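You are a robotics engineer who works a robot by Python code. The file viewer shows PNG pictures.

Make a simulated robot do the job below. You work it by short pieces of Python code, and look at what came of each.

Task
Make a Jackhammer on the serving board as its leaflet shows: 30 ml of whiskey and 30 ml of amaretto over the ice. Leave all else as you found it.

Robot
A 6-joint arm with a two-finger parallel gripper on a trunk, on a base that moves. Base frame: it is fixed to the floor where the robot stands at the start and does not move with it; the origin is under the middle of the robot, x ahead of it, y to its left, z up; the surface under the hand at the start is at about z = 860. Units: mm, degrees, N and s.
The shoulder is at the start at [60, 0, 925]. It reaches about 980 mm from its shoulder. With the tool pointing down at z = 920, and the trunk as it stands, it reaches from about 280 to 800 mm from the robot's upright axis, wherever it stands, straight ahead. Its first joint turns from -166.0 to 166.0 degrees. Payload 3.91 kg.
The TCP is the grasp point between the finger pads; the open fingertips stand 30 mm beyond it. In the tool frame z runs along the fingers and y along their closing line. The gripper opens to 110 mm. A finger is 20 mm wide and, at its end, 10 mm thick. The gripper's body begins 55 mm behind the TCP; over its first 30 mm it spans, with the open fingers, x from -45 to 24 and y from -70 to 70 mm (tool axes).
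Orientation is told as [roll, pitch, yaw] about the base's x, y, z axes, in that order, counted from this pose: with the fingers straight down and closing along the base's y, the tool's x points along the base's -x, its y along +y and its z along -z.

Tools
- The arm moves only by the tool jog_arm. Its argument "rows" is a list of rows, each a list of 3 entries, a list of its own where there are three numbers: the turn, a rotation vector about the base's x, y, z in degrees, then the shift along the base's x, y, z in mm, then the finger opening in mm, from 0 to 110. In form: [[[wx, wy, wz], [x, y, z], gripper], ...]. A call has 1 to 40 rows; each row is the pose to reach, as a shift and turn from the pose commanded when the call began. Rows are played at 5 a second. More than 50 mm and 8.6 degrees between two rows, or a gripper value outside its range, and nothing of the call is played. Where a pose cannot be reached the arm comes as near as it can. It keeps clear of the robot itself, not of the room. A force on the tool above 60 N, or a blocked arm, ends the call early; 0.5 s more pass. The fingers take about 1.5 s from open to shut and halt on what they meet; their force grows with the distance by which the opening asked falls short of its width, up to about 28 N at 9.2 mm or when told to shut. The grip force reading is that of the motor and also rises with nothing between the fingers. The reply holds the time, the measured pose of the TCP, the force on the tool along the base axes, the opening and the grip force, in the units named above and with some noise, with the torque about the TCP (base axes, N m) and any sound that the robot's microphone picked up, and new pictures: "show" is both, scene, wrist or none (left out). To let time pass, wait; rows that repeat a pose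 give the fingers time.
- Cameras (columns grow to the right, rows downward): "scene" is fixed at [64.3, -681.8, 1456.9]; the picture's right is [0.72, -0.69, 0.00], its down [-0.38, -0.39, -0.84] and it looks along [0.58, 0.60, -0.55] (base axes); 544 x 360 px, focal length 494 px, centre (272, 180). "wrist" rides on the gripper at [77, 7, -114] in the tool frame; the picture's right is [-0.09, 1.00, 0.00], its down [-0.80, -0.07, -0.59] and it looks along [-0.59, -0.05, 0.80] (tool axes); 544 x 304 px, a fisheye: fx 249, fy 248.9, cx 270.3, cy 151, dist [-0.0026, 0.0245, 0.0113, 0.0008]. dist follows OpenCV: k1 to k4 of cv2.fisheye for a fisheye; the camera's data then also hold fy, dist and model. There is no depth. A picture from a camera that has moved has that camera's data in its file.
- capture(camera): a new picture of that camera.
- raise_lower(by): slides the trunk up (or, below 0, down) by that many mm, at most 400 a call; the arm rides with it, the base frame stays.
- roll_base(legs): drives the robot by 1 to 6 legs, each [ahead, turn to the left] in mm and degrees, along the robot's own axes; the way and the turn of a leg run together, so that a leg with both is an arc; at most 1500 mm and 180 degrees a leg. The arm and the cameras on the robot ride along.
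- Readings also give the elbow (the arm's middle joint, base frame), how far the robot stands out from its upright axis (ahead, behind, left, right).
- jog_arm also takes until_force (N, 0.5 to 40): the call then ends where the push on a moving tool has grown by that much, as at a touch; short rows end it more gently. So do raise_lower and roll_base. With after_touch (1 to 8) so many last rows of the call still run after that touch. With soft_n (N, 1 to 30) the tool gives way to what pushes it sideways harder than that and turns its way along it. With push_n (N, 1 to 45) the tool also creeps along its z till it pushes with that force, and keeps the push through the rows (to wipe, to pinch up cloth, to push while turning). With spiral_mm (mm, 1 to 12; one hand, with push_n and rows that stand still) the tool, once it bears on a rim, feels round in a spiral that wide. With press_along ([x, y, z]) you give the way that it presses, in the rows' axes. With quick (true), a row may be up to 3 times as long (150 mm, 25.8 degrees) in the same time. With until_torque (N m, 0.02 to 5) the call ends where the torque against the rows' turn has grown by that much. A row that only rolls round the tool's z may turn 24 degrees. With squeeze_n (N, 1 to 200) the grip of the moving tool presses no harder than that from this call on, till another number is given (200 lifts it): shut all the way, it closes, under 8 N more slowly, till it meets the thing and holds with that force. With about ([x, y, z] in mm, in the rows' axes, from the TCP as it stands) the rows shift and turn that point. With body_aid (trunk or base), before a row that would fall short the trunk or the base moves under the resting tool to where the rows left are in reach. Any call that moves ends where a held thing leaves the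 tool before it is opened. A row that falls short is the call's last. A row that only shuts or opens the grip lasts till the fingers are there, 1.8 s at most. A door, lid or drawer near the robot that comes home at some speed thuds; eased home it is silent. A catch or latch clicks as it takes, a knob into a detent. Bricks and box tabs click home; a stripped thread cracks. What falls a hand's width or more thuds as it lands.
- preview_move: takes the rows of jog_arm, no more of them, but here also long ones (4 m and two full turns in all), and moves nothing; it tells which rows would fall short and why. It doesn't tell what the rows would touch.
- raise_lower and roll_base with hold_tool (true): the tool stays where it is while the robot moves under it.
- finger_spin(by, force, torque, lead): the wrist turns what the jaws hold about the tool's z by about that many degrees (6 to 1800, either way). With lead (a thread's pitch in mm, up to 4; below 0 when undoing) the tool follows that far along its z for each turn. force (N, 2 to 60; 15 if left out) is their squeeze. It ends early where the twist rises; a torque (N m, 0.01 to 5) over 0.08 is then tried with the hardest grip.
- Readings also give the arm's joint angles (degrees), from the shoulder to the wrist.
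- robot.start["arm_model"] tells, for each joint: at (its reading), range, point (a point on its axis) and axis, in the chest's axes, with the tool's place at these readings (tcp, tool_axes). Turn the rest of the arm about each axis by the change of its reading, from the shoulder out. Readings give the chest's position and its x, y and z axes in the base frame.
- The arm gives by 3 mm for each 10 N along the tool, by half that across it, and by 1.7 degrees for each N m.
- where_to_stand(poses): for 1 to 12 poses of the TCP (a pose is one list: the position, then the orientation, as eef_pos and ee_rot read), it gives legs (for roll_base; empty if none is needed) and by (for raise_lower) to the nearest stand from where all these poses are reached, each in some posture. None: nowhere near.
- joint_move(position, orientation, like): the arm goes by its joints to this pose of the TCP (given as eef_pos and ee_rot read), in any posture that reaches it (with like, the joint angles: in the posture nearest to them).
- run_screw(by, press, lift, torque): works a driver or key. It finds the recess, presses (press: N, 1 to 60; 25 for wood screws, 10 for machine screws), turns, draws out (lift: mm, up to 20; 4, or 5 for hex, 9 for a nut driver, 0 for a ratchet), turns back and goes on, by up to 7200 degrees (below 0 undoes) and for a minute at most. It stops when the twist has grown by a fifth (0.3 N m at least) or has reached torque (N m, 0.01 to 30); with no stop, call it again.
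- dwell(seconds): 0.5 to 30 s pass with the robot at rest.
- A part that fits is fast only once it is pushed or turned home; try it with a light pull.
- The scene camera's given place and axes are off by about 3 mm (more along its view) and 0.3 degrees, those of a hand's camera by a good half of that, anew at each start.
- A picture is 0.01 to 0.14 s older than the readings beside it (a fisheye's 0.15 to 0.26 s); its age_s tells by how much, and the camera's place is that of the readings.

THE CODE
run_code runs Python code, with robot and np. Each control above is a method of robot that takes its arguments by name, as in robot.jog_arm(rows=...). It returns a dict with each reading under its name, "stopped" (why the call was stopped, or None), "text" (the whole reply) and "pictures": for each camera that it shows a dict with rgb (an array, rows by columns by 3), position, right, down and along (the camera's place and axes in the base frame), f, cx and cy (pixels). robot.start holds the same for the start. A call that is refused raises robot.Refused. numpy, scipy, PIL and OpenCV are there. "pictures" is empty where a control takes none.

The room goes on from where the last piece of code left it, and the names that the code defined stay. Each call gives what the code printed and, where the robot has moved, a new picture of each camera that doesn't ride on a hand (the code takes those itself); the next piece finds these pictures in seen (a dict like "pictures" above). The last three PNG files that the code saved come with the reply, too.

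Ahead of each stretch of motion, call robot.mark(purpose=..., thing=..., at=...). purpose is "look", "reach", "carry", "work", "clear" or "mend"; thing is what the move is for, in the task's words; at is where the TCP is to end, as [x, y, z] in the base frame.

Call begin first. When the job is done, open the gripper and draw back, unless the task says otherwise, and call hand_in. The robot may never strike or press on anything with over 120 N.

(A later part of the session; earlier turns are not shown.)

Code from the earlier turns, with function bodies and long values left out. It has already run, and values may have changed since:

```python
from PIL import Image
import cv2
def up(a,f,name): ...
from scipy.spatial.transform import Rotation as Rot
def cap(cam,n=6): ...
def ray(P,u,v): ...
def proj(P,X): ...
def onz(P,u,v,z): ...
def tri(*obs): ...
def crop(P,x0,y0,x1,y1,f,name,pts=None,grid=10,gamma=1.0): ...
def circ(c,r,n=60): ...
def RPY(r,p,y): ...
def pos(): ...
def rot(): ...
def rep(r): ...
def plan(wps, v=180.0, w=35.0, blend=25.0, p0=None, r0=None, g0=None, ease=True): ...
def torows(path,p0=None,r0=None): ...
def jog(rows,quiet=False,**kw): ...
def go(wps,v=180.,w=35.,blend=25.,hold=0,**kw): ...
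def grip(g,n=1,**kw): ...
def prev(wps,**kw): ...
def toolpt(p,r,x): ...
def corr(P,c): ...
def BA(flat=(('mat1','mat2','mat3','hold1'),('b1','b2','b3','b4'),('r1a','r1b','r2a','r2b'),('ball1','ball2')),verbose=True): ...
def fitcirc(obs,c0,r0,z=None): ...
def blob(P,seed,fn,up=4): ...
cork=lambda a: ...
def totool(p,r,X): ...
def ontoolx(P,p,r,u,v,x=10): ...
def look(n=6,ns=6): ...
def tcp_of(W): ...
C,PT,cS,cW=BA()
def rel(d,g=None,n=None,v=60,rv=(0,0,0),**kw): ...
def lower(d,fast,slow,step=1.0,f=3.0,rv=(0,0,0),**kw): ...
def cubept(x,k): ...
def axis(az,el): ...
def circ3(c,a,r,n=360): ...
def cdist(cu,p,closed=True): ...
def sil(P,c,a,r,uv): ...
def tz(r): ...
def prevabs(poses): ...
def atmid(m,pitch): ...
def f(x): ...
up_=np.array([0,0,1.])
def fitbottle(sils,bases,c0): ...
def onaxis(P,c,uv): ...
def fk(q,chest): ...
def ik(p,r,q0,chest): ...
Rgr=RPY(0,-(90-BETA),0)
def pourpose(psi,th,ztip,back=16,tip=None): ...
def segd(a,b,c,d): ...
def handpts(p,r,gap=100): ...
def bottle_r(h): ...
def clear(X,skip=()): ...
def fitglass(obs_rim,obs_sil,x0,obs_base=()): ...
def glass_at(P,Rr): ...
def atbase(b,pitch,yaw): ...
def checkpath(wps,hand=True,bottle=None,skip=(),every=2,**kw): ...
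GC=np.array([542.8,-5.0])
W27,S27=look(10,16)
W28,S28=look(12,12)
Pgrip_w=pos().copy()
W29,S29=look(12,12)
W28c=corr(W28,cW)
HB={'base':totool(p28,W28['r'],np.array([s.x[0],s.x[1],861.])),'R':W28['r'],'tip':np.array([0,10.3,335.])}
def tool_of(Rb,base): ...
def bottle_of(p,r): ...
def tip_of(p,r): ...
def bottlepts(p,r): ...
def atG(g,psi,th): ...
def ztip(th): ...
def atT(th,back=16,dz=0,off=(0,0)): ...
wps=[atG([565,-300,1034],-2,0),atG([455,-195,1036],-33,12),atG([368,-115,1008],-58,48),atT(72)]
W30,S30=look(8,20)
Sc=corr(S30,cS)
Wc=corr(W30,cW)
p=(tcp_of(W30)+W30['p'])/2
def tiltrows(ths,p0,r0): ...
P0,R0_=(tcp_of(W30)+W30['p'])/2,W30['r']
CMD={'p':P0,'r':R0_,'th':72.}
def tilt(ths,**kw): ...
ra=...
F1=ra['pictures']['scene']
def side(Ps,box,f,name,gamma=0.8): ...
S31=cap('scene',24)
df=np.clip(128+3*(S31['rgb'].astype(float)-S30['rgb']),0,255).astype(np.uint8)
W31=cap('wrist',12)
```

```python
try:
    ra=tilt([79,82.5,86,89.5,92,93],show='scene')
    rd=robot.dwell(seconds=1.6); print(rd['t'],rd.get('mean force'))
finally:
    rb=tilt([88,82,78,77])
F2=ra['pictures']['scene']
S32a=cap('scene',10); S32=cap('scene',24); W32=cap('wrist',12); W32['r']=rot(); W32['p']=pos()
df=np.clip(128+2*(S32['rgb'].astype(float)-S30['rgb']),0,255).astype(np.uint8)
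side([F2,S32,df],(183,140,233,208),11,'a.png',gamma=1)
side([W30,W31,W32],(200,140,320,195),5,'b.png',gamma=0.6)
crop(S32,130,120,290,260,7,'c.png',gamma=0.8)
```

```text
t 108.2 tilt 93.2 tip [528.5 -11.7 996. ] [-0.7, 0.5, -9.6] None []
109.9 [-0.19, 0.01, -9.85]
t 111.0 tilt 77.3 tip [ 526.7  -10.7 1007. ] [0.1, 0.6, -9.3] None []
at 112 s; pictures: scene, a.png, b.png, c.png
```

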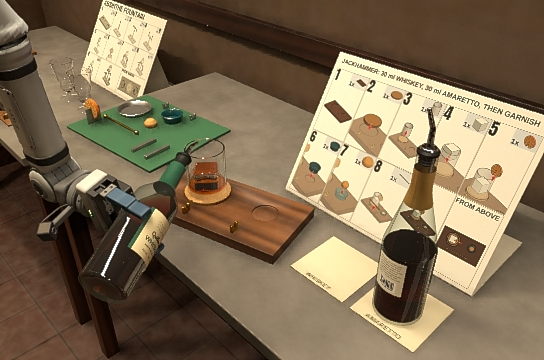

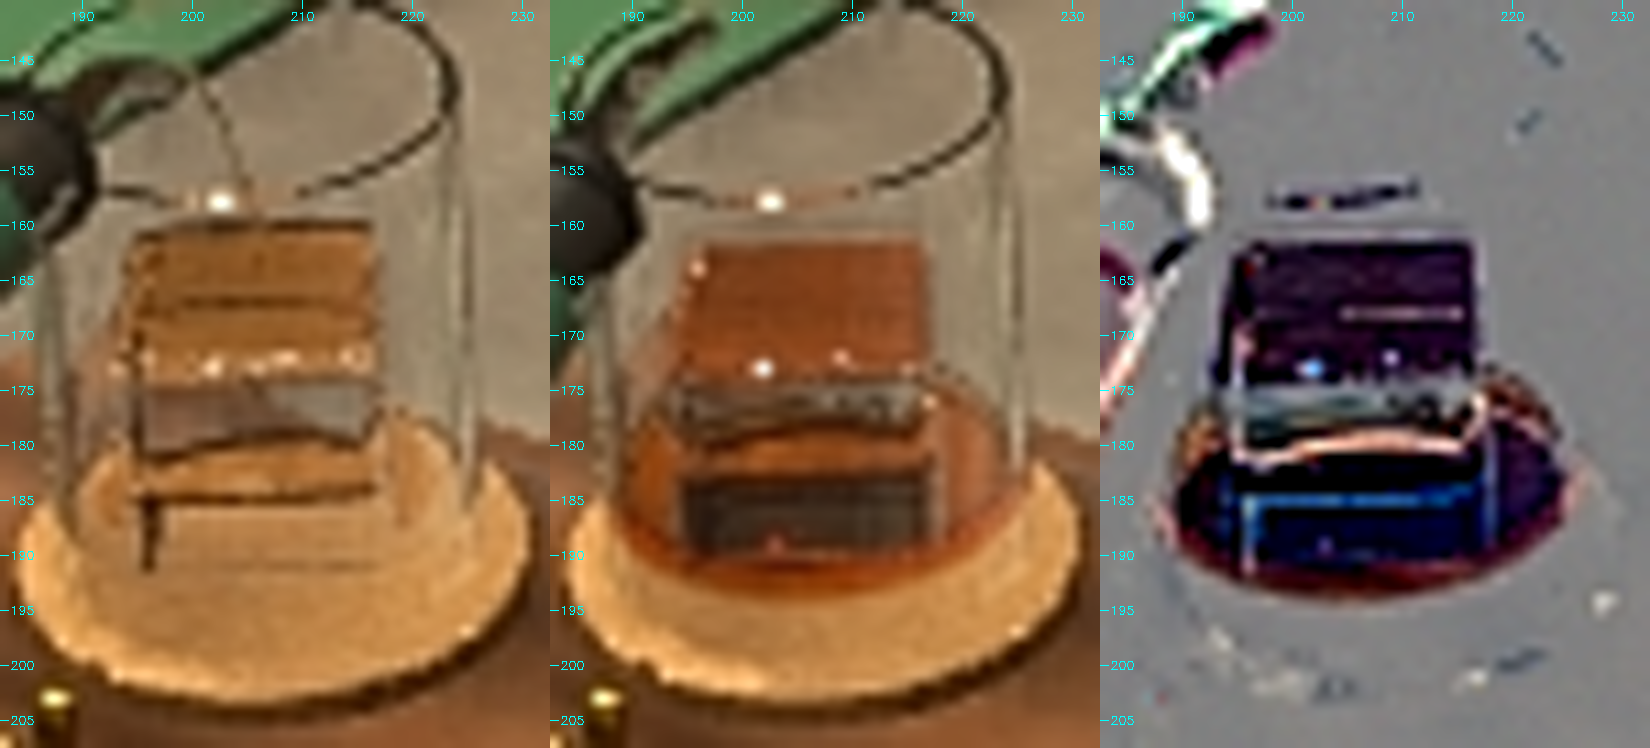

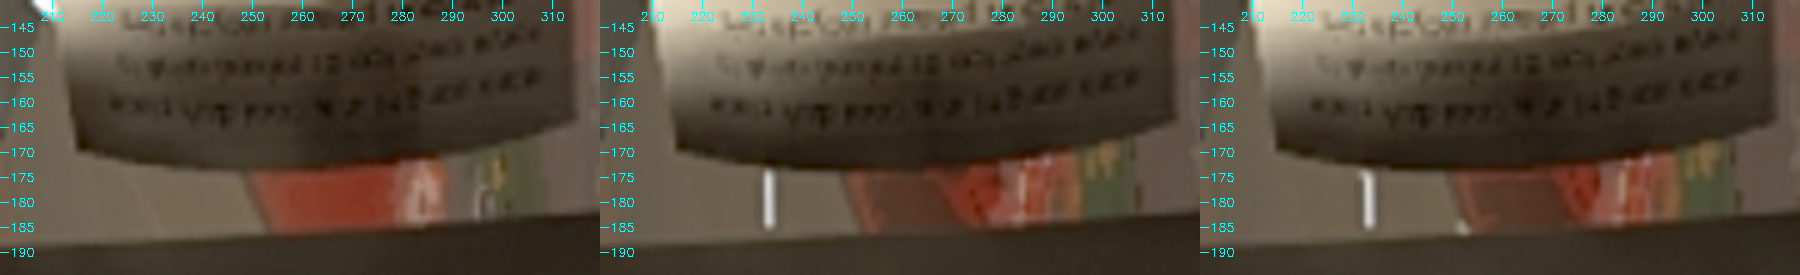

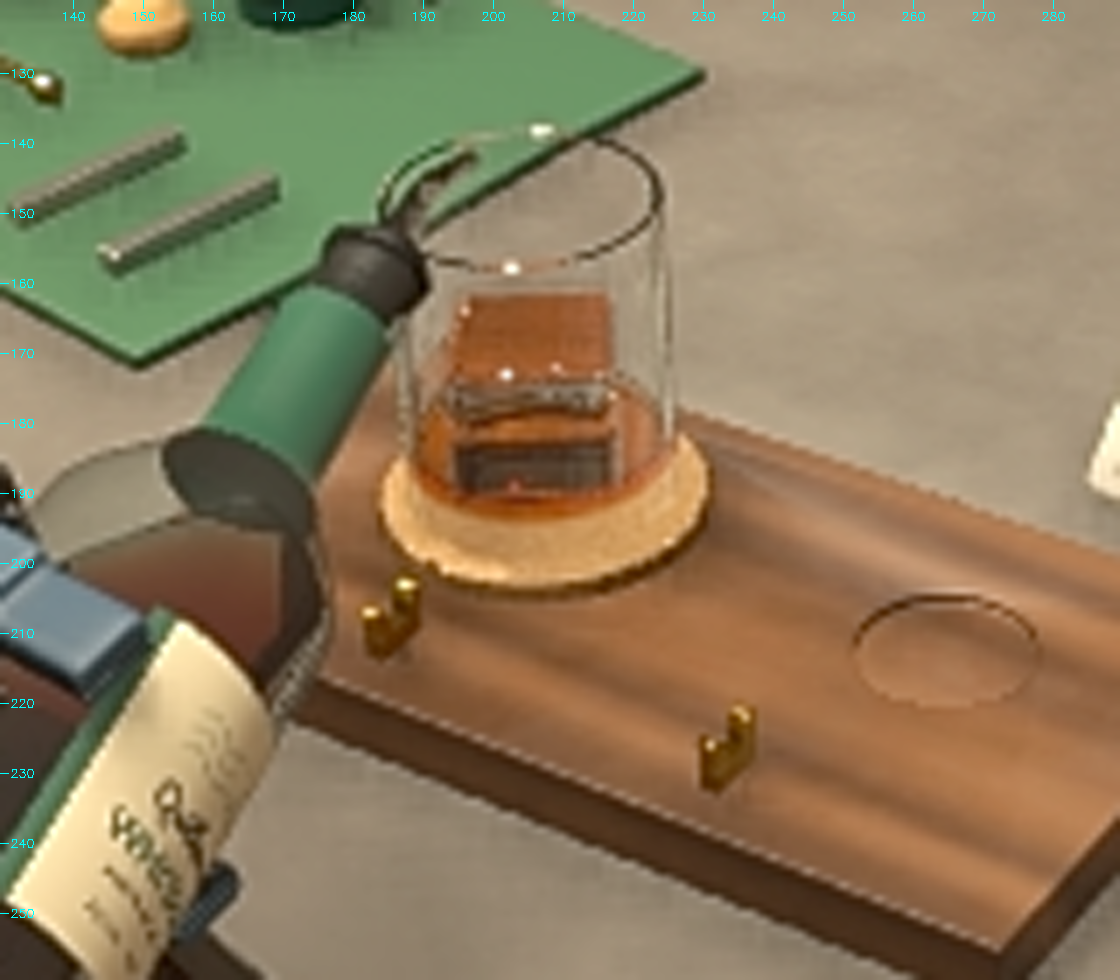

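```python
def prof(P,c,uv):
    d=ray(P,*uv); o=P['position']; t=((c[0]-o[0])*d[0]+(c[1]-o[1])*d[1])/(d[0]**2+d[1]**2); X=o+t*d; return X[2]-861,np.hypot(X[0]-c[0],X[1]-c[1])
W27c=corr(W27,cW)
print([tuple(np.round(prof(W27c,[589.7,-312.3],uv),1)) for uv in [(237,132),(239,139),(244,146),(250,152),(257.5,158),(261,163),(264,175),(265,184),(313,125),(312,132),(309,139),(304,146),(297,156),(294,161),(293.7,175)]])
def edge_u(W,v,u0,u1):
    a=W['rgb'].astype(float); red=(a[...,0]-a[...,1])[v]; lum=a[v,:,1]; seg=lum[u0:u1]; hi=np.median(seg[:4]); lo=np.median(seg[-3:]); th=(hi+lo)/2
    for i in range(len(seg)-1):
        if seg[i]>=th>seg[i+1]: return u0+i+(seg[i]-th)/(seg[i]-seg[i+1])
for nm,W in (('30',W30),('31',W31),('32',W32)):
    print(nm,[round(edge_u(W,v,242,259),2) for v in range(175,184)])
    print('   ',W['rgb'][178,244:260,1])
a=S32['rgb'].astype(float)
print('v ',np.arange(186,198))
for ch_ in range(3): print(a[186:198,203:210,ch_].mean(1))
print('ref');
for ch_ in range(3): print(S30['rgb'][186:198,203:210,ch_].astype(float).mean(1))
Sc=corr(S32,cS)
for z in (886,894,896,900,904): print(z,proj(Sc,circ([GC[0],GC[1],z],37,360))[:,1].max().round(2),proj(Sc,circ([GC[0],GC[1],z],37,360))[:,1].min().round(2))
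crop(Sc,183,168,230,202,30,'a.png',gamma=0.9,grid=2,pts=[circ([GC[0],GC[1],z],37,60) for z in (896,903)])
```

```text
[(np.float64(169.0), np.float64(38.7)), (np.float64(176.6), np.float64(37.6)), (np.float64(184.8), np.float64(33.4)), (np.float64(192.3), np.float64(28.0)), (np.float64(200.1), np.float64(20.9)), (np.float64(206.3), np.float64(17.8)), (np.float64(220.7), np.float64(15.9)), (np.float64(231.7), np.float64(15.8)), (np.float64(168.1), np.float64(38.7)), (np.float64(175.4), np.float64(37.4)), (np.float64(182.8), np.float64(34.1)), (np.float64(190.4), np.float64(28.7)), (np.float64(201.4), np.float64(20.9)), (np.float64(207.0), np.float64(17.4)), (np.float64(223.5), np.float64(16.3))]
30 [np.float64(247.65), np.float64(248.42), np.float64(248.77), np.float64(248.95), np.float64(249.7), np.float64(250.0), np.float64(250.5), np.float64(251.05), np.float64(251.4)]
    [58 58 58 59 58 42 35 34 36 35 33 31 30 28 24 25]
31 [np.float64(247.5), np.float64(247.83), np.float64(248.56), np.float64(248.79), np.float64(249.06), np.float64(249.66), np.float64(249.96), np.float64(250.31), np.float64(250.72)]
    [51 51 52 51 46 33 32 33 32 25 26 25 22 21 20 20]
32 [np.float64(248.83), np.float64(249.58), np.float64(250.05), np.float64(250.25), np.float64(250.61), np.float64(251.0), np.float64(251.3), np.float64(251.48), np.float64(251.94)]
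    [51 52 52 53 54 52 38 31 32 36 27 26 24 22 22 21]
v  [186 187 188 189 190 191 192 193 194 195 196 197]
[ 66.6  66.7  74.3  88.6 123.6 104.4 134.  140.1 161.9 184.7 184.  182.3]
[ 47.   43.3  42.6  45.1  67.   34.3  55.   62.4  92.3 123.1 126.7 126. ]
[31.9 27.1 25.  22.4 37.   4.6  8.9  7.4 34.1 65.4 69.3 68. ]
ref
[194.3 184.9 183.1 177.4 176.  159.1 180.4 175.7 175.3 176.7 181.  180.9]
[143.1 129.7 126.9 122.1 122.6 107.3 128.1 121.7 120.1 120.6 124.9 124.9]
[91.3 74.3 71.6 68.9 71.4 57.1 76.9 68.9 65.4 64.4 67.7 66.7]
886 200.77 179.97
894 197.46 176.77
896 196.63 175.97
900 194.96 174.35
904 193.28 172.73
at 112 s; pictures: a.png
```

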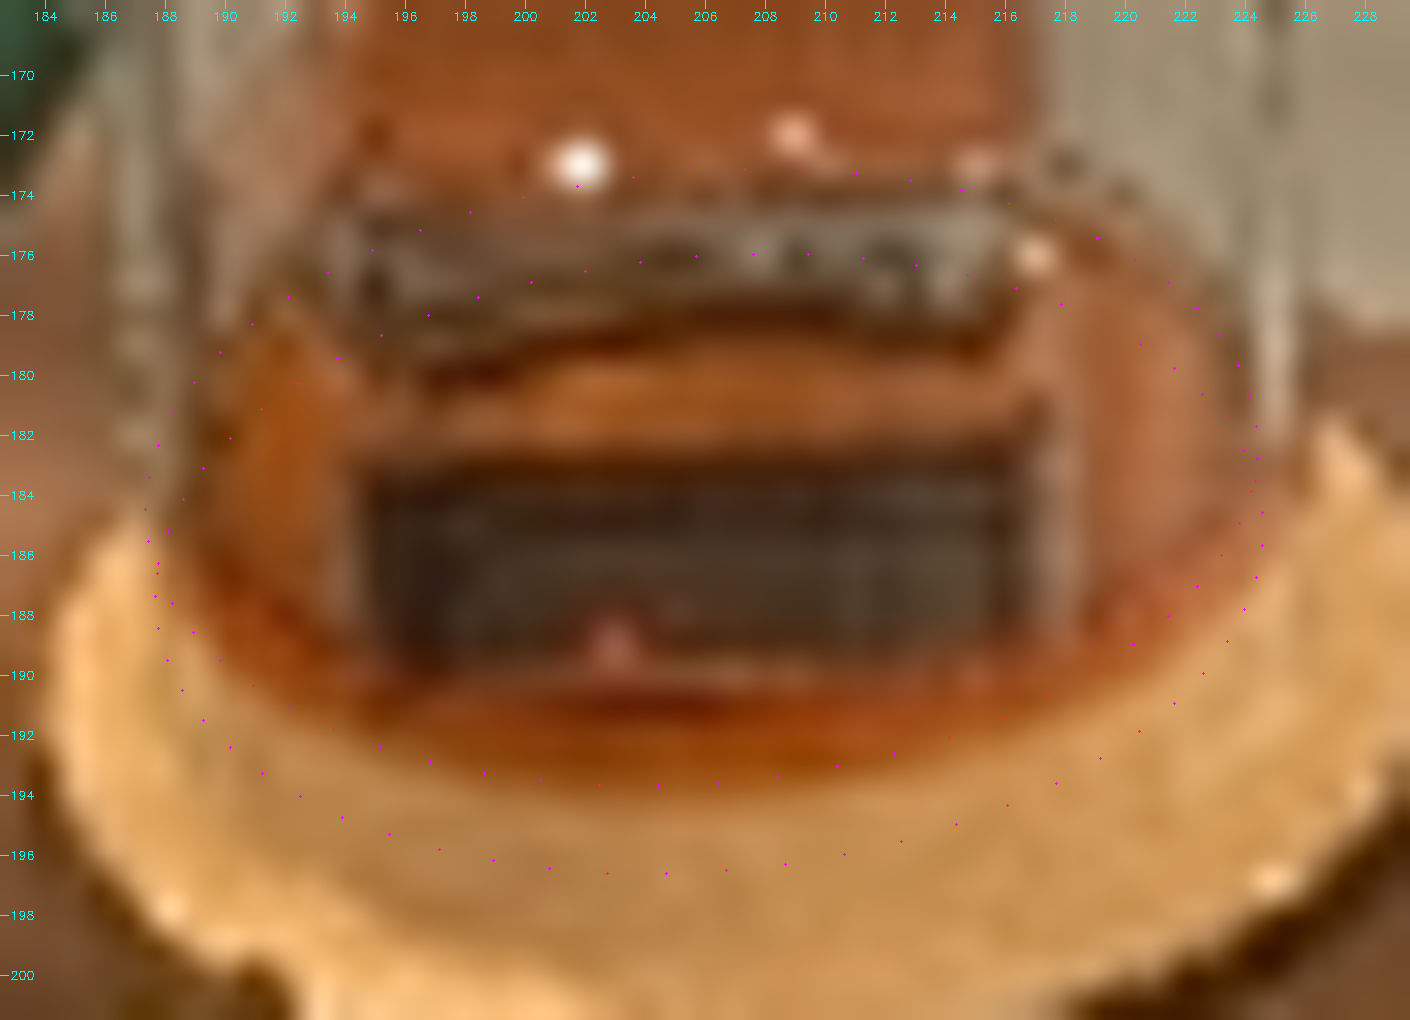

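```python
def make_vox(hs,rs):
    h=np.arange(5.25,280,0.5); r=np.interp(h,hs,rs); return h,r
def vol(vox,n,c):
    # liquid where n.x<c, bottle frame; exact disc segments
    h,r=vox; s=np.hypot(n[0],n[1])
    if s<1e-4: return np.sum(np.pi*r**2*np.clip((c-n[2]*h)/0.5+.5,0,1))*0.5/1000
    d=np.clip((c-n[2]*h)/s/r,-1,1); return np.sum(r**2*(np.pi-np.arccos(d)+d*np.sqrt(1-d*d)))*0.5/1000
VW=make_vox([0,168,176,184,191,201,207,222,280],[36.4,36.4,35.2,31.3,25.8,18.3,15,13.5,13])
def camrot_bottle(W):  # bottle pose from the camera's own pose (rigid with the hand)
    M=np.stack([W['right'],W['down'],W['along']],1); return M
def gauge(W,uvs,Wref,cref,vox,ri=36.4,shift=(0,0,0)):
    Wr=corr(Wref,cW); Wn=corr(W,cW); Mr=camrot_bottle(Wr); Mn=camrot_bottle(Wn)
    n=Mr@Mn.T@up_       # world up in the bottle frame
    out=[]
    for uv in uvs:
        d=ray(Wr,*uv); o=Wr['position']-cref+np.array(shift)
        A=d[0]**2+d[1]**2;B=2*(o[0]*d[0]+o[1]*d[1]);Cc=o[0]**2+o[1]**2-ri**2; t=(-B-np.sqrt(B*B-4*A*Cc))/(2*A); X=o+t*d
        out.append(vol(vox,n,n@X))
    return np.array(out),np.degrees(np.arccos(n[2])),X
cW_=np.array([584.8,-313.3,861.])
for nm,W in (('30',W30),('31',W31),('32',W32)):
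    uvs=[(edge_u(W,v,242,259),v) for v in range(175,184)]
    v_,th,X=gauge(W,uvs,W28,cW_,VW); print(nm,round(th,2),v_,round(v_.mean(),1),X)
print('upright',gauge(W29,[(209,181),(213,186.3),(327,177),(323,180.5)],W28,cW_,VW))
```

```text
30 71.89 [564.2 562.9 563.5 564.8 563.6 564.4 564.3 564.  564.6] 564.0 [-35.8  -6.6 130.4]
31 77.16 [561.8 562.  560.1 560.9 561.5 560.3 560.7 560.8 560.7] 561.0 [-35.7  -6.9 130.4]
32 77.3 [552.1 550.  549.5 550.4 550.5 550.4 550.8 551.9 551.4] 550.8 [-35.8  -6.4 130.4]
upright (array([554. , 554.4, 553.5, 553.6]), np.float64(0.25143231707365526), array([-24. ,  27.4, 137.8]))
at 112 s; pictures: none, as the robot has not moved
```

```python
try:
    ra=tilt([79,82.5,86,89.5,92,93])
    rd=robot.dwell(seconds=2.8); print(rd['t'],rd.get('mean force'))
finally:
    rb=tilt([88,82,78,77])
S33a=cap('scene',10); S33=cap('scene',24); W33=cap('wrist',12); W33['r']=rot(); W33['p']=pos()
uvs=[(edge_u(W33,v,243,261),v) for v in range(175,184)]; print(np.round(uvs,2)[:,0])
v_,th,X=gauge(W33,uvs,W28,cW_,VW); print(round(th,2),v_,round(v_.mean(),1),X)
side([S32,S33],(183,160,233,205),16,'a.png',gamma=0.9)
side([W31,W32,W33],(200,140,320,195),5,'b.png',gamma=0.6)
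a=S33['rgb'].astype(float)
print('v ',np.arange(184,198))
for ch_ in range(3): print(a[184:198,203:210,ch_].mean(1))
```

```text
t 113.9 tilt 93.2 tip [526.7 -12.2 995.8] [-0.2, -0.1, -9.9] None []
116.7 [-0.01, -0.02, -9.95]
t 117.8 tilt 76.9 tip [ 528.   -11.5 1006.9] [0.3, -0.5, -9.6] None []
[252.9 253.2 253.5 254.2 254.5 254.6 254.8 255.6 255.8]
76.96 [531.7 532.2 532.6 530.7 531.2 533.  533.6 531.3 532.8] 532.1 [-36.1  -4.6 130.4]
v  [184 185 186 187 188 189 190 191 192 193 194 195 196 197]
[ 39.3  39.3  40.3  45.7  76.3  98.7 123.6 133.6 139.6 145.7 161.7 185.1
 184.  182.9]
[ 28.3  28.1  26.9  23.6  36.3  33.3  35.   36.4  47.9  64.3  90.4 123.3
 126.7 126.3]
[20.4 20.  18.3 12.4 20.7 13.1  8.9  2.1  2.3  8.  30.7 64.4 69.1 68.4]
at 120 s; pictures: scene, a.png, b.png
```

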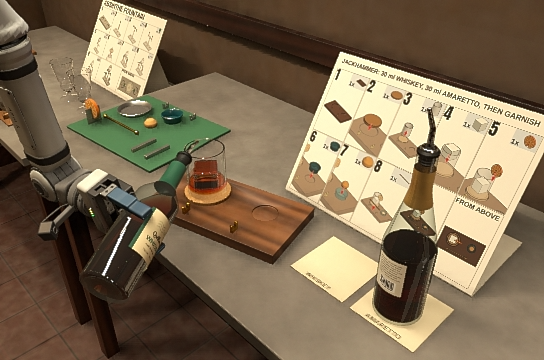

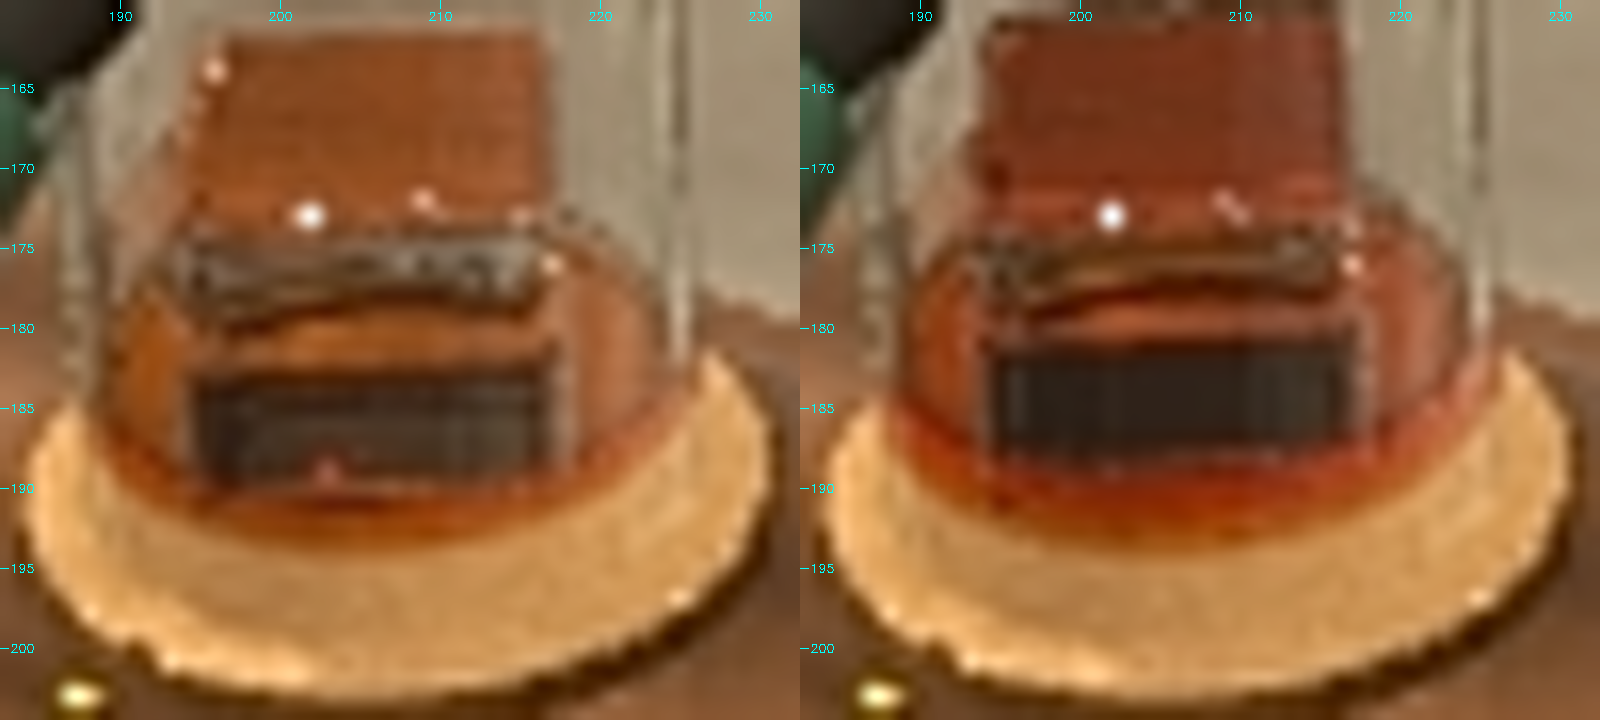

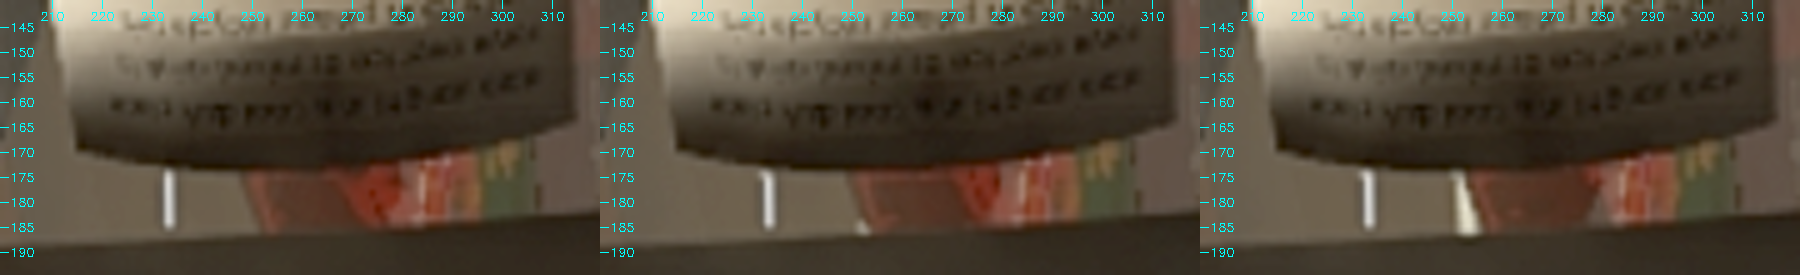

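```python
print(W33['rgb'][176:183,248:259,1])
robot.mark(purpose='carry',thing='whiskey bottle',at=Pgrip_w.round().tolist())
home=tool_of(RPY(0,0,0),np.array([584.8,-314,861+17.]))
wps=[atT(66),atG([368,-115,1008],-58,48),atG([455,-195,1036],-33,12),atG([565,-300,1034],-2,0),home]
qs=checkpath(wps,bottle=bottlepts,skip=('w',),v=120,w=28,blend=30)
go(wps,v=120,w=28,blend=30,hold=3)
_=cap('wrist',10)
W34,S34=look(12,16); Sc=corr(S34,cS); Wc=corr(W34,cW)
side([W29,W34],(185,130,345,195),5,'a.png',gamma=0.55)
crop(Sc,290,55,400,290,6,'c.png',gamma=0.8)
side([S33,S34],(183,150,233,205),14,'b.png',gamma=0.9)
```

```text
[[ 53  50  55 106 135  40  28  34  30  24  22]
 [ 52  48  53 119 161  50  24  31  27  21  22]
 [ 52  48  51 120 182 106  40  29  29  24  23]
 [ 52  48  50 115 184 143  49  27  30  28  23]
 [ 52  49  49 111 185 170  57  23  28  30  23]
 [ 52  50  50 108 187 194  80  29  26  30  25]
 [ 52  49  48  98 174 198 127  56  26  28  28]]
24 rows; limit flag 0.0 {'a': 32, 'glass': 91, 'z': 903, 'leaf': 133, 'b_a': 48, 'b_glass': 24, 'b_z': 874, 'b_leaf': 66} 
 qmin [-15.2  20.5   0.  103.4 -50.2 -86.3 -82.7] qmax [ 35.8  41.2   0.  138.2  94.  -43.2  27.7] step [ 4.4  3.6  0.   5.4 12.3  3.6  9.1]
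{'t': 126.0, 'eef_pos': [578.4, -314.5, 1001.6], 'ee_rot': [-1.2, -73.3, 0.7], 'contact_force': [0.5, 0.9, -10.5], 'moment': [0.02, 0.02, 0.0], 'finger_gap': 75.8, 'finger_force': 27.6, 'joint angles': [35.8, 40.8, 0.0, 104.0, -49.7, -46.7, 27.0], 'stopped': None}
   ['mean force: [-0.16, 0.05, -9.72]', "joints allow a turn about the tool's z of: [140.0, -200.0]"]
cam in tool [  78.7    6.1 -113.8] cam [ 446.8 -307.6  958.9]
at 126 s; pictures: scene, a.png, c.png, b.png
```

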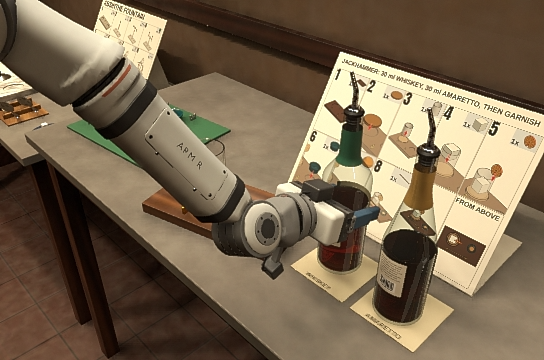

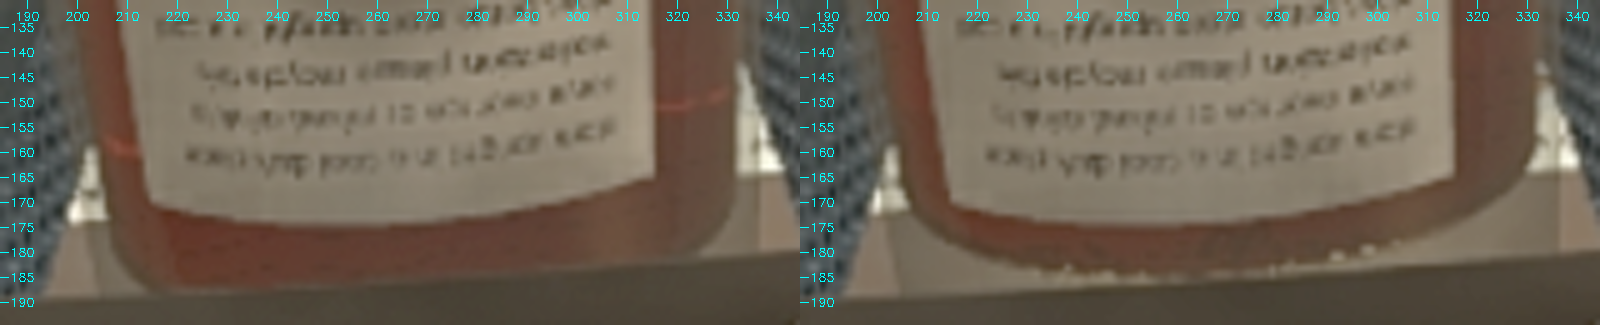

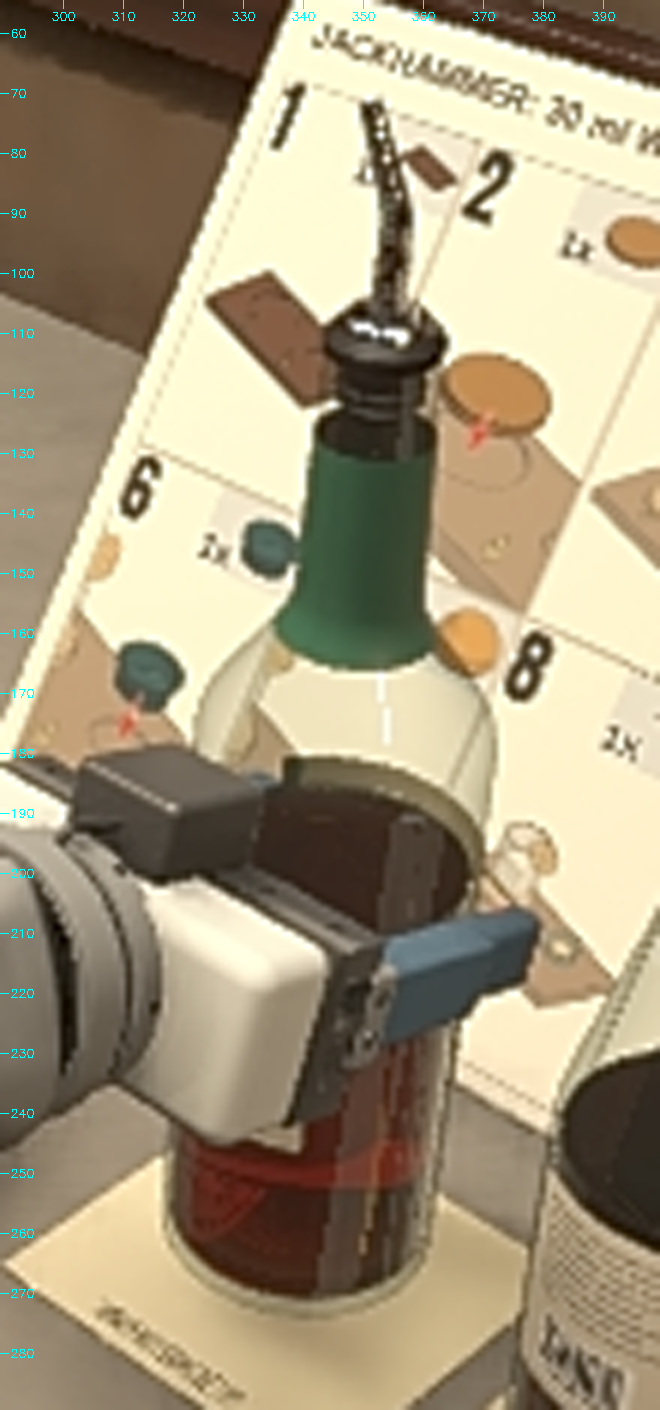

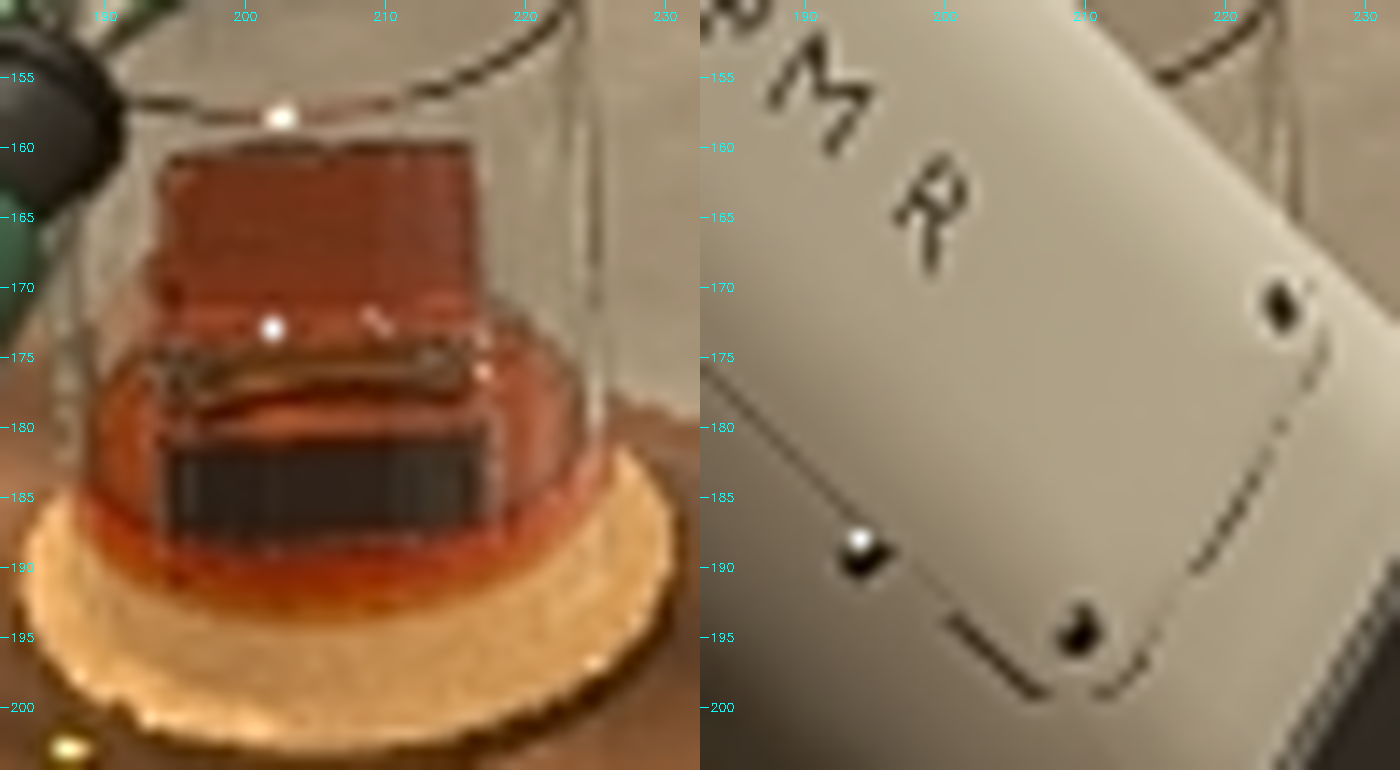

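```python
def edge_v(W,u,v0,v1,ch=2):
    seg=W['rgb'][v0:v1,u,:].astype(float)[:,1:].mean(1); g=np.diff(seg); i=int(np.argmax(g[1:-1]))+1; w=np.maximum(g[i-1:i+2],0); return v0+i+0.5+(w[2]-w[0])/w.sum()
uv29=[(u,edge_v(W29,u,176,187)) for u in (208,209,210,211)]+[(u,edge_v(W29,u,168,180)) for u in (326,327,328,329)]
uv34=[(u,edge_v(W34,u,168,181)) for u in (208,209,210,211,213,215)]+[(u,edge_v(W34,u,176,186)) for u in (220,224,228)]+[(u,edge_v(W34,u,162,179)) for u in (312,316,320,324,326,327,328)]
for W,uv in ((W29,uv29),(W34,uv34)):
    print(np.round(uv,1).tolist()); v_,th,X=gauge(W,uv,W28,cW_,VW); print(v_,np.median(v_),th)
print(gauge(W34,[(245,184.8),(255,185),(270,184),(290,181)],W28,cW_,VW))
for S in (S29,S34):
    print(S['rgb'][178:190,345:352,:].astype(float).mean(1)[:,0])
```

```text
[[208.0, 181.7], [209.0, 182.6], [210.0, 184.5], [211.0, 185.0], [326.0, 178.1], [327.0, 177.8], [328.0, 176.5], [329.0, 175.5]]
code66:18: RuntimeWarning: invalid value encountered in sqrt
  A=d[0]**2+d[1]**2;B=2*(o[0]*d[0]+o[1]*d[1]);Cc=o[0]**2+o[1]**2-ri**2; t=(-B-np.sqrt(B*B-4*A*Cc))/(2*A); X=o+t*d
[  nan   nan 560.5 557.5 553.6 555.3 554.4 555.1] nan 0.25143231707365526
[[208.0, 173.5], [209.0, 174.5], [210.0, 175.4], [211.0, 176.4], [213.0, 177.4], [215.0, 178.4], [220.0, 180.6], [224.0, 182.1], [228.0, 183.2], [312.0, 175.6], [316.0, 174.4], [320.0, 172.2], [324.0, 169.4], [326.0, 168.3], [327.0, 167.3], [328.0, 166.3]]
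[532.8 531.6 530.9 531.3 530.  529.3 528.8 528.9 528.8 526.9 528.6 528.5
 528.  528.8 528.7 528.6] 528.773113028853 0.3863516240864627
(array([526.5, 526. , 524.8, 524.5]), np.float64(0.3863516240864627), array([-34.8,  10.6, 131.1]))
[238.3 239.1 241.4 213.1 107.3  70.9  50.7  45.1  46.6  46.7  47.4  41.6]
[239.  241.1 247.7 151.9  88.1  93.   94.9  91.9  64.1  45.4  44.3  45.6]
at 126 s; pictures: none, as the robot has not moved
```

```python
def hit(P,c,r,uv):
    d=ray(P,*uv); o=P['position']-np.array([c[0],c[1],861.]); A=d[0]**2+d[1]**2;B=2*(o[0]*d[0]+o[1]*d[1]);Cc=o[0]**2+o[1]**2-r**2; return o+d*(-B-np.sqrt(B*B-4*A*Cc))/(2*A)
def edge_gen(W,u,v0,v1,sign,chs=(1,2)):
    seg=W['rgb'][v0:v1,u,:].astype(float)[:,list(chs)].mean(1); g=sign*np.diff(seg); i=int(np.argmax(g[1:-1]))+1; w=np.maximum(g[i-1:i+2],0); return v0+i+0.5+(w[2]-w[0])/w.sum()
for c in ([584.8,-312.5],[589.7,-312.3]):
    out=[]
    for u in (252,256,260,268,272,276,280):
        a=edge_gen(W27,u,79,92,-1); b=edge_gen(W27,u,94,106,1); out.append((hit(W27c,c,39.2,(u,a))[2],hit(W27c,c,36.4,(u,b))[2]))
    out=np.array(out); print('before',out.mean(0),np.round(out[:,1]-out[:,0],2), 'label height',hit(W27c,c,39.2,(270,edge_gen(W27,270,79,92,-1)))[2]-hit(W27c,c,39.2,(265,edge_gen(W27,265,5,18,1)))[2])
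out=[]
for u in (224,228,232,240,250,260,270,280,290,300,305):
    a=edge_gen(W34,u,162,179,-1); b=edge_gen(W34,u,int(a)+4,187 if u<285 else 184,1); out.append((hit(W28c,cW_,39.2,(u,a))[2],hit(W28c,cW_,36.4,(u,b))[2]))
out=np.array(out); print('after',out.mean(0),np.round(out[:,1]-out[:,0],2).tolist(),'label height',hit(W28c,cW_,39.2,(260,edge_gen(W34,260,162,179,-1)))[2]-hit(W28c,cW_,39.2,(245,edge_gen(W34,245,14,26,1)))[2])
print(W34['rgb'][180:189,[240,250,260,270],1].T)
crop(W34,195,160,340,192,11,'a.png',gamma=0.5)
```

```text
before [122.6 135.3] [12.8 12.8 12.6 12.5 12.7 12.8 12.5] label height 61.0574306842025
before [123. 136.] [13.1 13.1 12.9 12.8 12.9 13.1 12.8] label height 62.535733171401
after [124.9 131.5] [7.02, 7.22, 6.5, 6.76, 6.47, 6.07, 5.88, 6.14, 6.52, 6.67, 6.6] label height 62.220071643220024
[[24 24 21 24 36 64 70 45 22]
 [23 24 24 24 28 47 53 28 22]
 [25 23 26 26 33 43 42 22 22]
 [25 27 25 28 43 40 24 20 21]]
at 126 s; pictures: a.png
```

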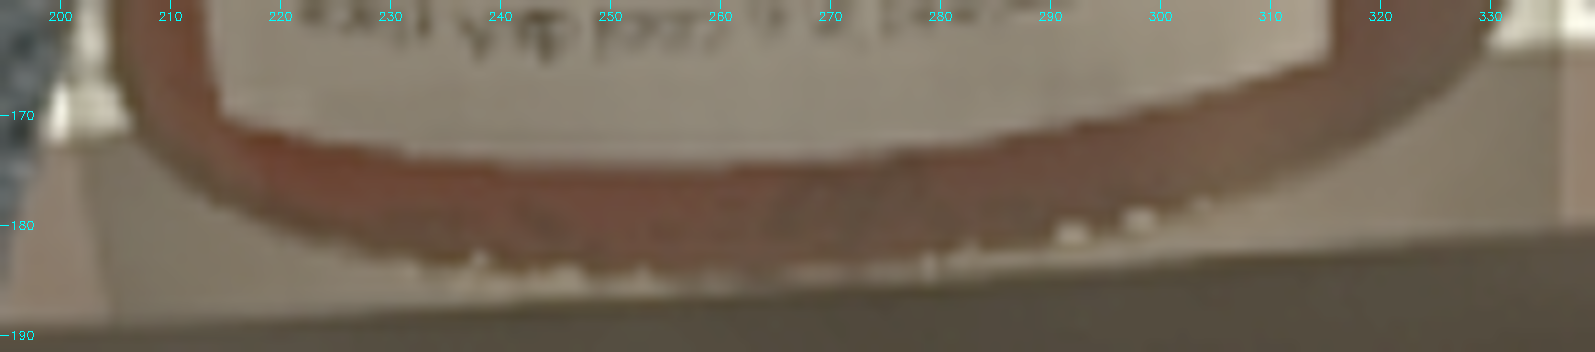

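```python
robot.mark(purpose='work',thing='whiskey',at=atT(93)[0].round().tolist())
pb=(tcp_of(W34)+W34['p'])/2; rb_=W34['r']
out=[atG([565,-300,1034],-2,0),atG([455,-195,1036],-33,12),atG([368,-115,1008],-58,48),atT(72),atT(78)]
path=plan(out,v=120,w=28,blend=25,p0=pb,r0=rb_)[:-1]
path+=[(*atT(t),0.) for t in (82,86,89.5,92,93)]
def tiltof(r): return np.degrees(np.arccos((r*HB['R'].inv()).apply([0,0,1])[2]))
print([round(tiltof(x[1]),1) for x in path]); print([tip_of(x[0],x[1]) for x in path[-9:]])
back=[(*atT(t),0.) for t in (88,82,77)]+plan([atT(66),atG([368,-115,1008],-58,48),atG([455,-195,1036],-33,12),atG([565,-300,1034],-2,0),home],v=120,w=28,blend=30,p0=atT(77)[0],r0=atT(77)[1])[1:]
back+=[back[-1]]*3
print([round(tiltof(x[1]),1) for x in back],len(path),len(back))
rows_out=torows(path,pb,rb_); rows_back=torows(back,*atT(93))
def steps(rows):
    A=np.array([[0,0,0]]+[r[1] for r in rows]); Rr=Rot.from_rotvec(np.radians([[0,0,0]]+[r[0] for r in rows]))
    return np.linalg.norm(np.diff(A,axis=0),axis=1).max(),np.degrees((Rr[1:]*Rr[:-1].inv()).magnitude()).max()
print(steps(rows_out),steps(rows_back))
```

```text
[np.float64(0.3), np.float64(0.2), np.float64(0.5), np.float64(2.1), np.float64(4.0), np.float64(5.8), np.float64(7.6), np.float64(9.4), np.float64(11.3), np.float64(14.6), np.float64(19.1), np.float64(23.6), np.float64(28.2), np.float64(32.7), np.float64(37.2), np.float64(41.7), np.float64(46.2), np.float64(51.2), np.float64(56.5), np.float64(61.9), np.float64(67.3), np.float64(72.7), np.float64(76.7), np.float64(82.0), np.float64(86.0), np.float64(89.5), np.float64(92.0), np.float64(93.0)]
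[array([ 524.3,  -15.9, 1071. ]), array([ 527.3,  -13.7, 1040.8]), array([ 528.8,  -12.5, 1015.9]), array([ 528.8,  -12.4, 1008.7]), array([ 528.7,  -12.5, 1002.6]), array([528.7, -12.5, 998. ]), array([528.7, -12.5, 998. ]), array([528.7, -12.5, 998. ]), array([528.7, -12.5, 998. ])]
[np.float64(88.0), np.float64(82.0), np.float64(77.0), np.float64(71.7), np.float64(66.3), np.float64(61.0), np.float64(55.7), np.float64(50.4), np.float64(45.6), np.float64(41.1), np.float64(36.6), np.float64(32.1), np.float64(27.6), np.float64(23.1), np.float64(18.6), np.float64(14.2), np.float64(11.1), np.float64(9.3), np.float64(7.5), np.float64(5.6), np.float64(3.8), np.float64(2.0), np.float64(0.4), np.float64(0.0), np.float64(0.0), np.float64(0.0), np.float64(0.0), np.float64(0.0), np.float64(0.0)] 28 29
(np.float64(23.379279287437413), np.float64(5.455495718811156)) (np.float64(23.287400026623843), np.float64(5.9994748102952))
at 126 s; pictures: none, as the robot has not moved
```

```python
ra=jog(rows_out,quiet=True,show='scene')
if ra['stopped'] is None:
    robot.mark(purpose='carry',thing='whiskey bottle',at=Pgrip_w.round().tolist())
    rb=jog(rows_back)
else:
    if tiltof(rot())>78: go([atT(74)],w=35)
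rep(ra)
_=cap('wrist',10)
W35,S35=look(12,16)
crop(ra['pictures']['scene'],150,110,250,215,8,'b.png',gamma=0.8)
side([W34,W35],(195,155,340,192),6,'a.png',gamma=0.5)
uv35=[(u,edge_v(W35,u,166,181)) for u in (208,209,210,211,213,215)]+[(u,edge_v(W35,u,175,186)) for u in (220,224,228)]+[(u,edge_v(W35,u,161,179)) for u in (312,316,320,324,326,327,328)]
v_,th,X=gauge(W35,uv35,W28,cW_,VW); print(v_,np.median(v_),th)
v0,_,_=gauge(W34,uv34,W28,cW_,VW); print('dash',np.round(v0-v_,1),np.median(v0-v_))
```

```text
{'t': 138.7, 'eef_pos': [580.6, -316.5, 1000.4], 'ee_rot': [-0.7, -72.9, 1.3], 'contact_force': [0.0, -0.6, -9.5], 'moment': [0.01, 0.0, 0.0], 'finger_gap': 75.8, 'finger_force': 27.7, 'joint angles': [36.0, 41.1, 0.0, 103.1, -51.5, -46.5, 28.4], 'stopped': None}
   ['mean force: [-0.14, 0.32, -9.7]', "joints allow a turn about the tool's z of: [140.0, -200.0]"]
{'t': 132.4, 'eef_pos': [340.5, -108.1, 1019.9], 'ee_rot': [-90.7, 3.1, 11.1], 'contact_force': [0.1, -0.4, -9.7], 'moment': [0.1, -0.1, -0.05], 'finger_gap': 75.8, 'finger_force': 28.3, 'joint angles': [-14.7, 33.8, 0.0, 134.9, 93.4, -91.4, -104.3], 'stopped': None}
   ["joints allow a turn about the tool's z of: [270.0, -60.0]"]
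cam in tool [  78.1    6.9 -116.2] cam [ 446.5 -311.2  959.9]
[524.8 527.8 526.4 526.6 525.5 525.  524.4 524.  523.9 523.8 523.2 523.6
 524.2 523.8 522.  522.1] 524.096778667641 0.3786630912076043
dash [8.  3.8 4.5 4.7 4.5 4.3 4.3 4.9 4.8 3.1 5.4 5.  3.8 4.9 6.7 6.5] 4.759436105872965
at 139 s; pictures: scene, b.png, a.png
```

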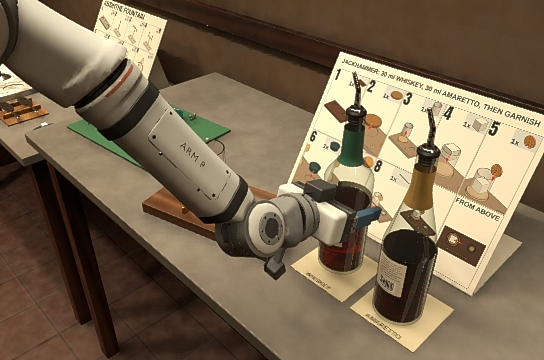

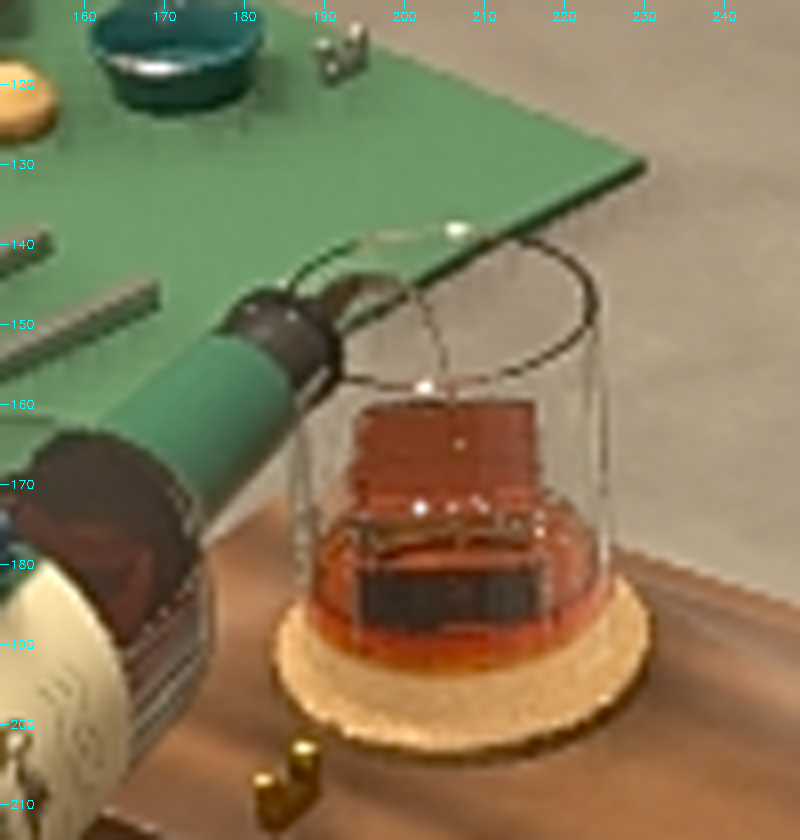

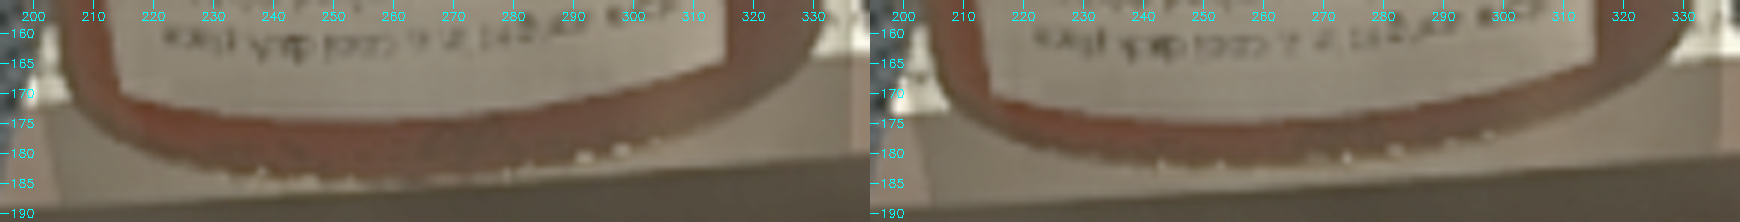

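```python
r=lower([0.3,2.0],12,12,f=9)
if r['stopped'] and 'force' in r['stopped']:
    robot.mark(purpose='clear',thing='whiskey bottle',at=(pos()-105*tz(Rgr)).round().tolist())
    grip(100)
    Pa=np.array([582,-437,861+111.])-9*tz(Rgr); prea=Pa-105*tz(Rgr)
    wps=[(pos()-95*tz(Rgr),Rgr),(prea+[-8,30,3],Rgr),(prea,Rgr)]
    checkpath(wps,v=130,blend=20)
    robot.mark(purpose='reach',thing='amaretto bottle',at=Pa.round().tolist())
    go(wps,v=130,blend=20,hold=2)
W36,S36=look(12,16); Sc=corr(S36,cS); Wc=corr(W36,cW)
crop(Wc,0,0,544,304,3,'a.png',grid=20,gamma=0.8)
crop(Wc,200,20,340,190,8,'b.png',gamma=0.6)
```

```text
{'t': 142.0, 'eef_pos': [583.0, -313.5, 982.6], 'ee_rot': [-1.7, -73.1, 2.2], 'contact_force': [1.9, -0.3, -5.1], 'moment': [-0.09, -0.02, -0.01], 'finger_gap': 75.8, 'finger_force': 27.9, 'joint angles': [35.7, 43.0, 0.0, 103.1, -49.4, -47.8, 25.7], 'stopped': "stopped in row 14: the force on the tool changed by as much as was asked; the commanded pose now lies on the row's line, as far along as the tool got"}
   ["joints allow a turn about the tool's z of: [140.0, -190.0]", "stopped in row 14: the force on the tool changed by as much as was asked; the commanded pose now lies on the row's line, as far along as the tool got"]
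{'t': 143.9, 'eef_pos': [582.9, -313.4, 982.2], 'ee_rot': [0.6, -73.0, 0.0], 'contact_force': [-0.1, 0.1, 0.1], 'moment': [0.0, 0.04, 0.02], 'finger_gap': 99.6, 'finger_force': 0.0, 'joint angles': [35.8, 43.2, 0.0, 102.9, -49.8, -47.9, 26.6], 'stopped': None}
   ['mean force: [0.03, 0.16, -0.5]', "joints allow a turn about the tool's z of: [140.0, -190.0]"]
11 rows; limit flag 0.0 {'w': 8, 'a': 22, 'glass': 202, 'z': 919, 'leaf': 127} 
 qmin [ 36.   34.2   0.  101.4 -69.7 -54.8  24.6] qmax [ 53.   42.7   0.  116.2 -50.1 -48.   36.3] step [2.6 2.5 0.  3.8 3.5 1.4 2.4]
{'t': 146.5, 'eef_pos': [470.8, -437.7, 1005.6], 'ee_rot': [-0.5, -72.8, 0.5], 'contact_force': [-0.2, -1.0, 0.3], 'moment': [-0.02, -0.03, 0.02], 'finger_gap': 99.6, 'finger_force': 0.1, 'joint angles': [53.2, 41.2, 0.0, 101.5, -70.0, -54.4, 36.4], 'stopped': None}
   ['mean force: [0.27, -0.33, -0.32]', "joints allow a turn about the tool's z of: [130.0, -200.0]"]
cam in tool [  76.8    6.7 -114.2] cam [ 339.  -431.2  966. ]
at 147 s; pictures: scene, a.png, b.png
```

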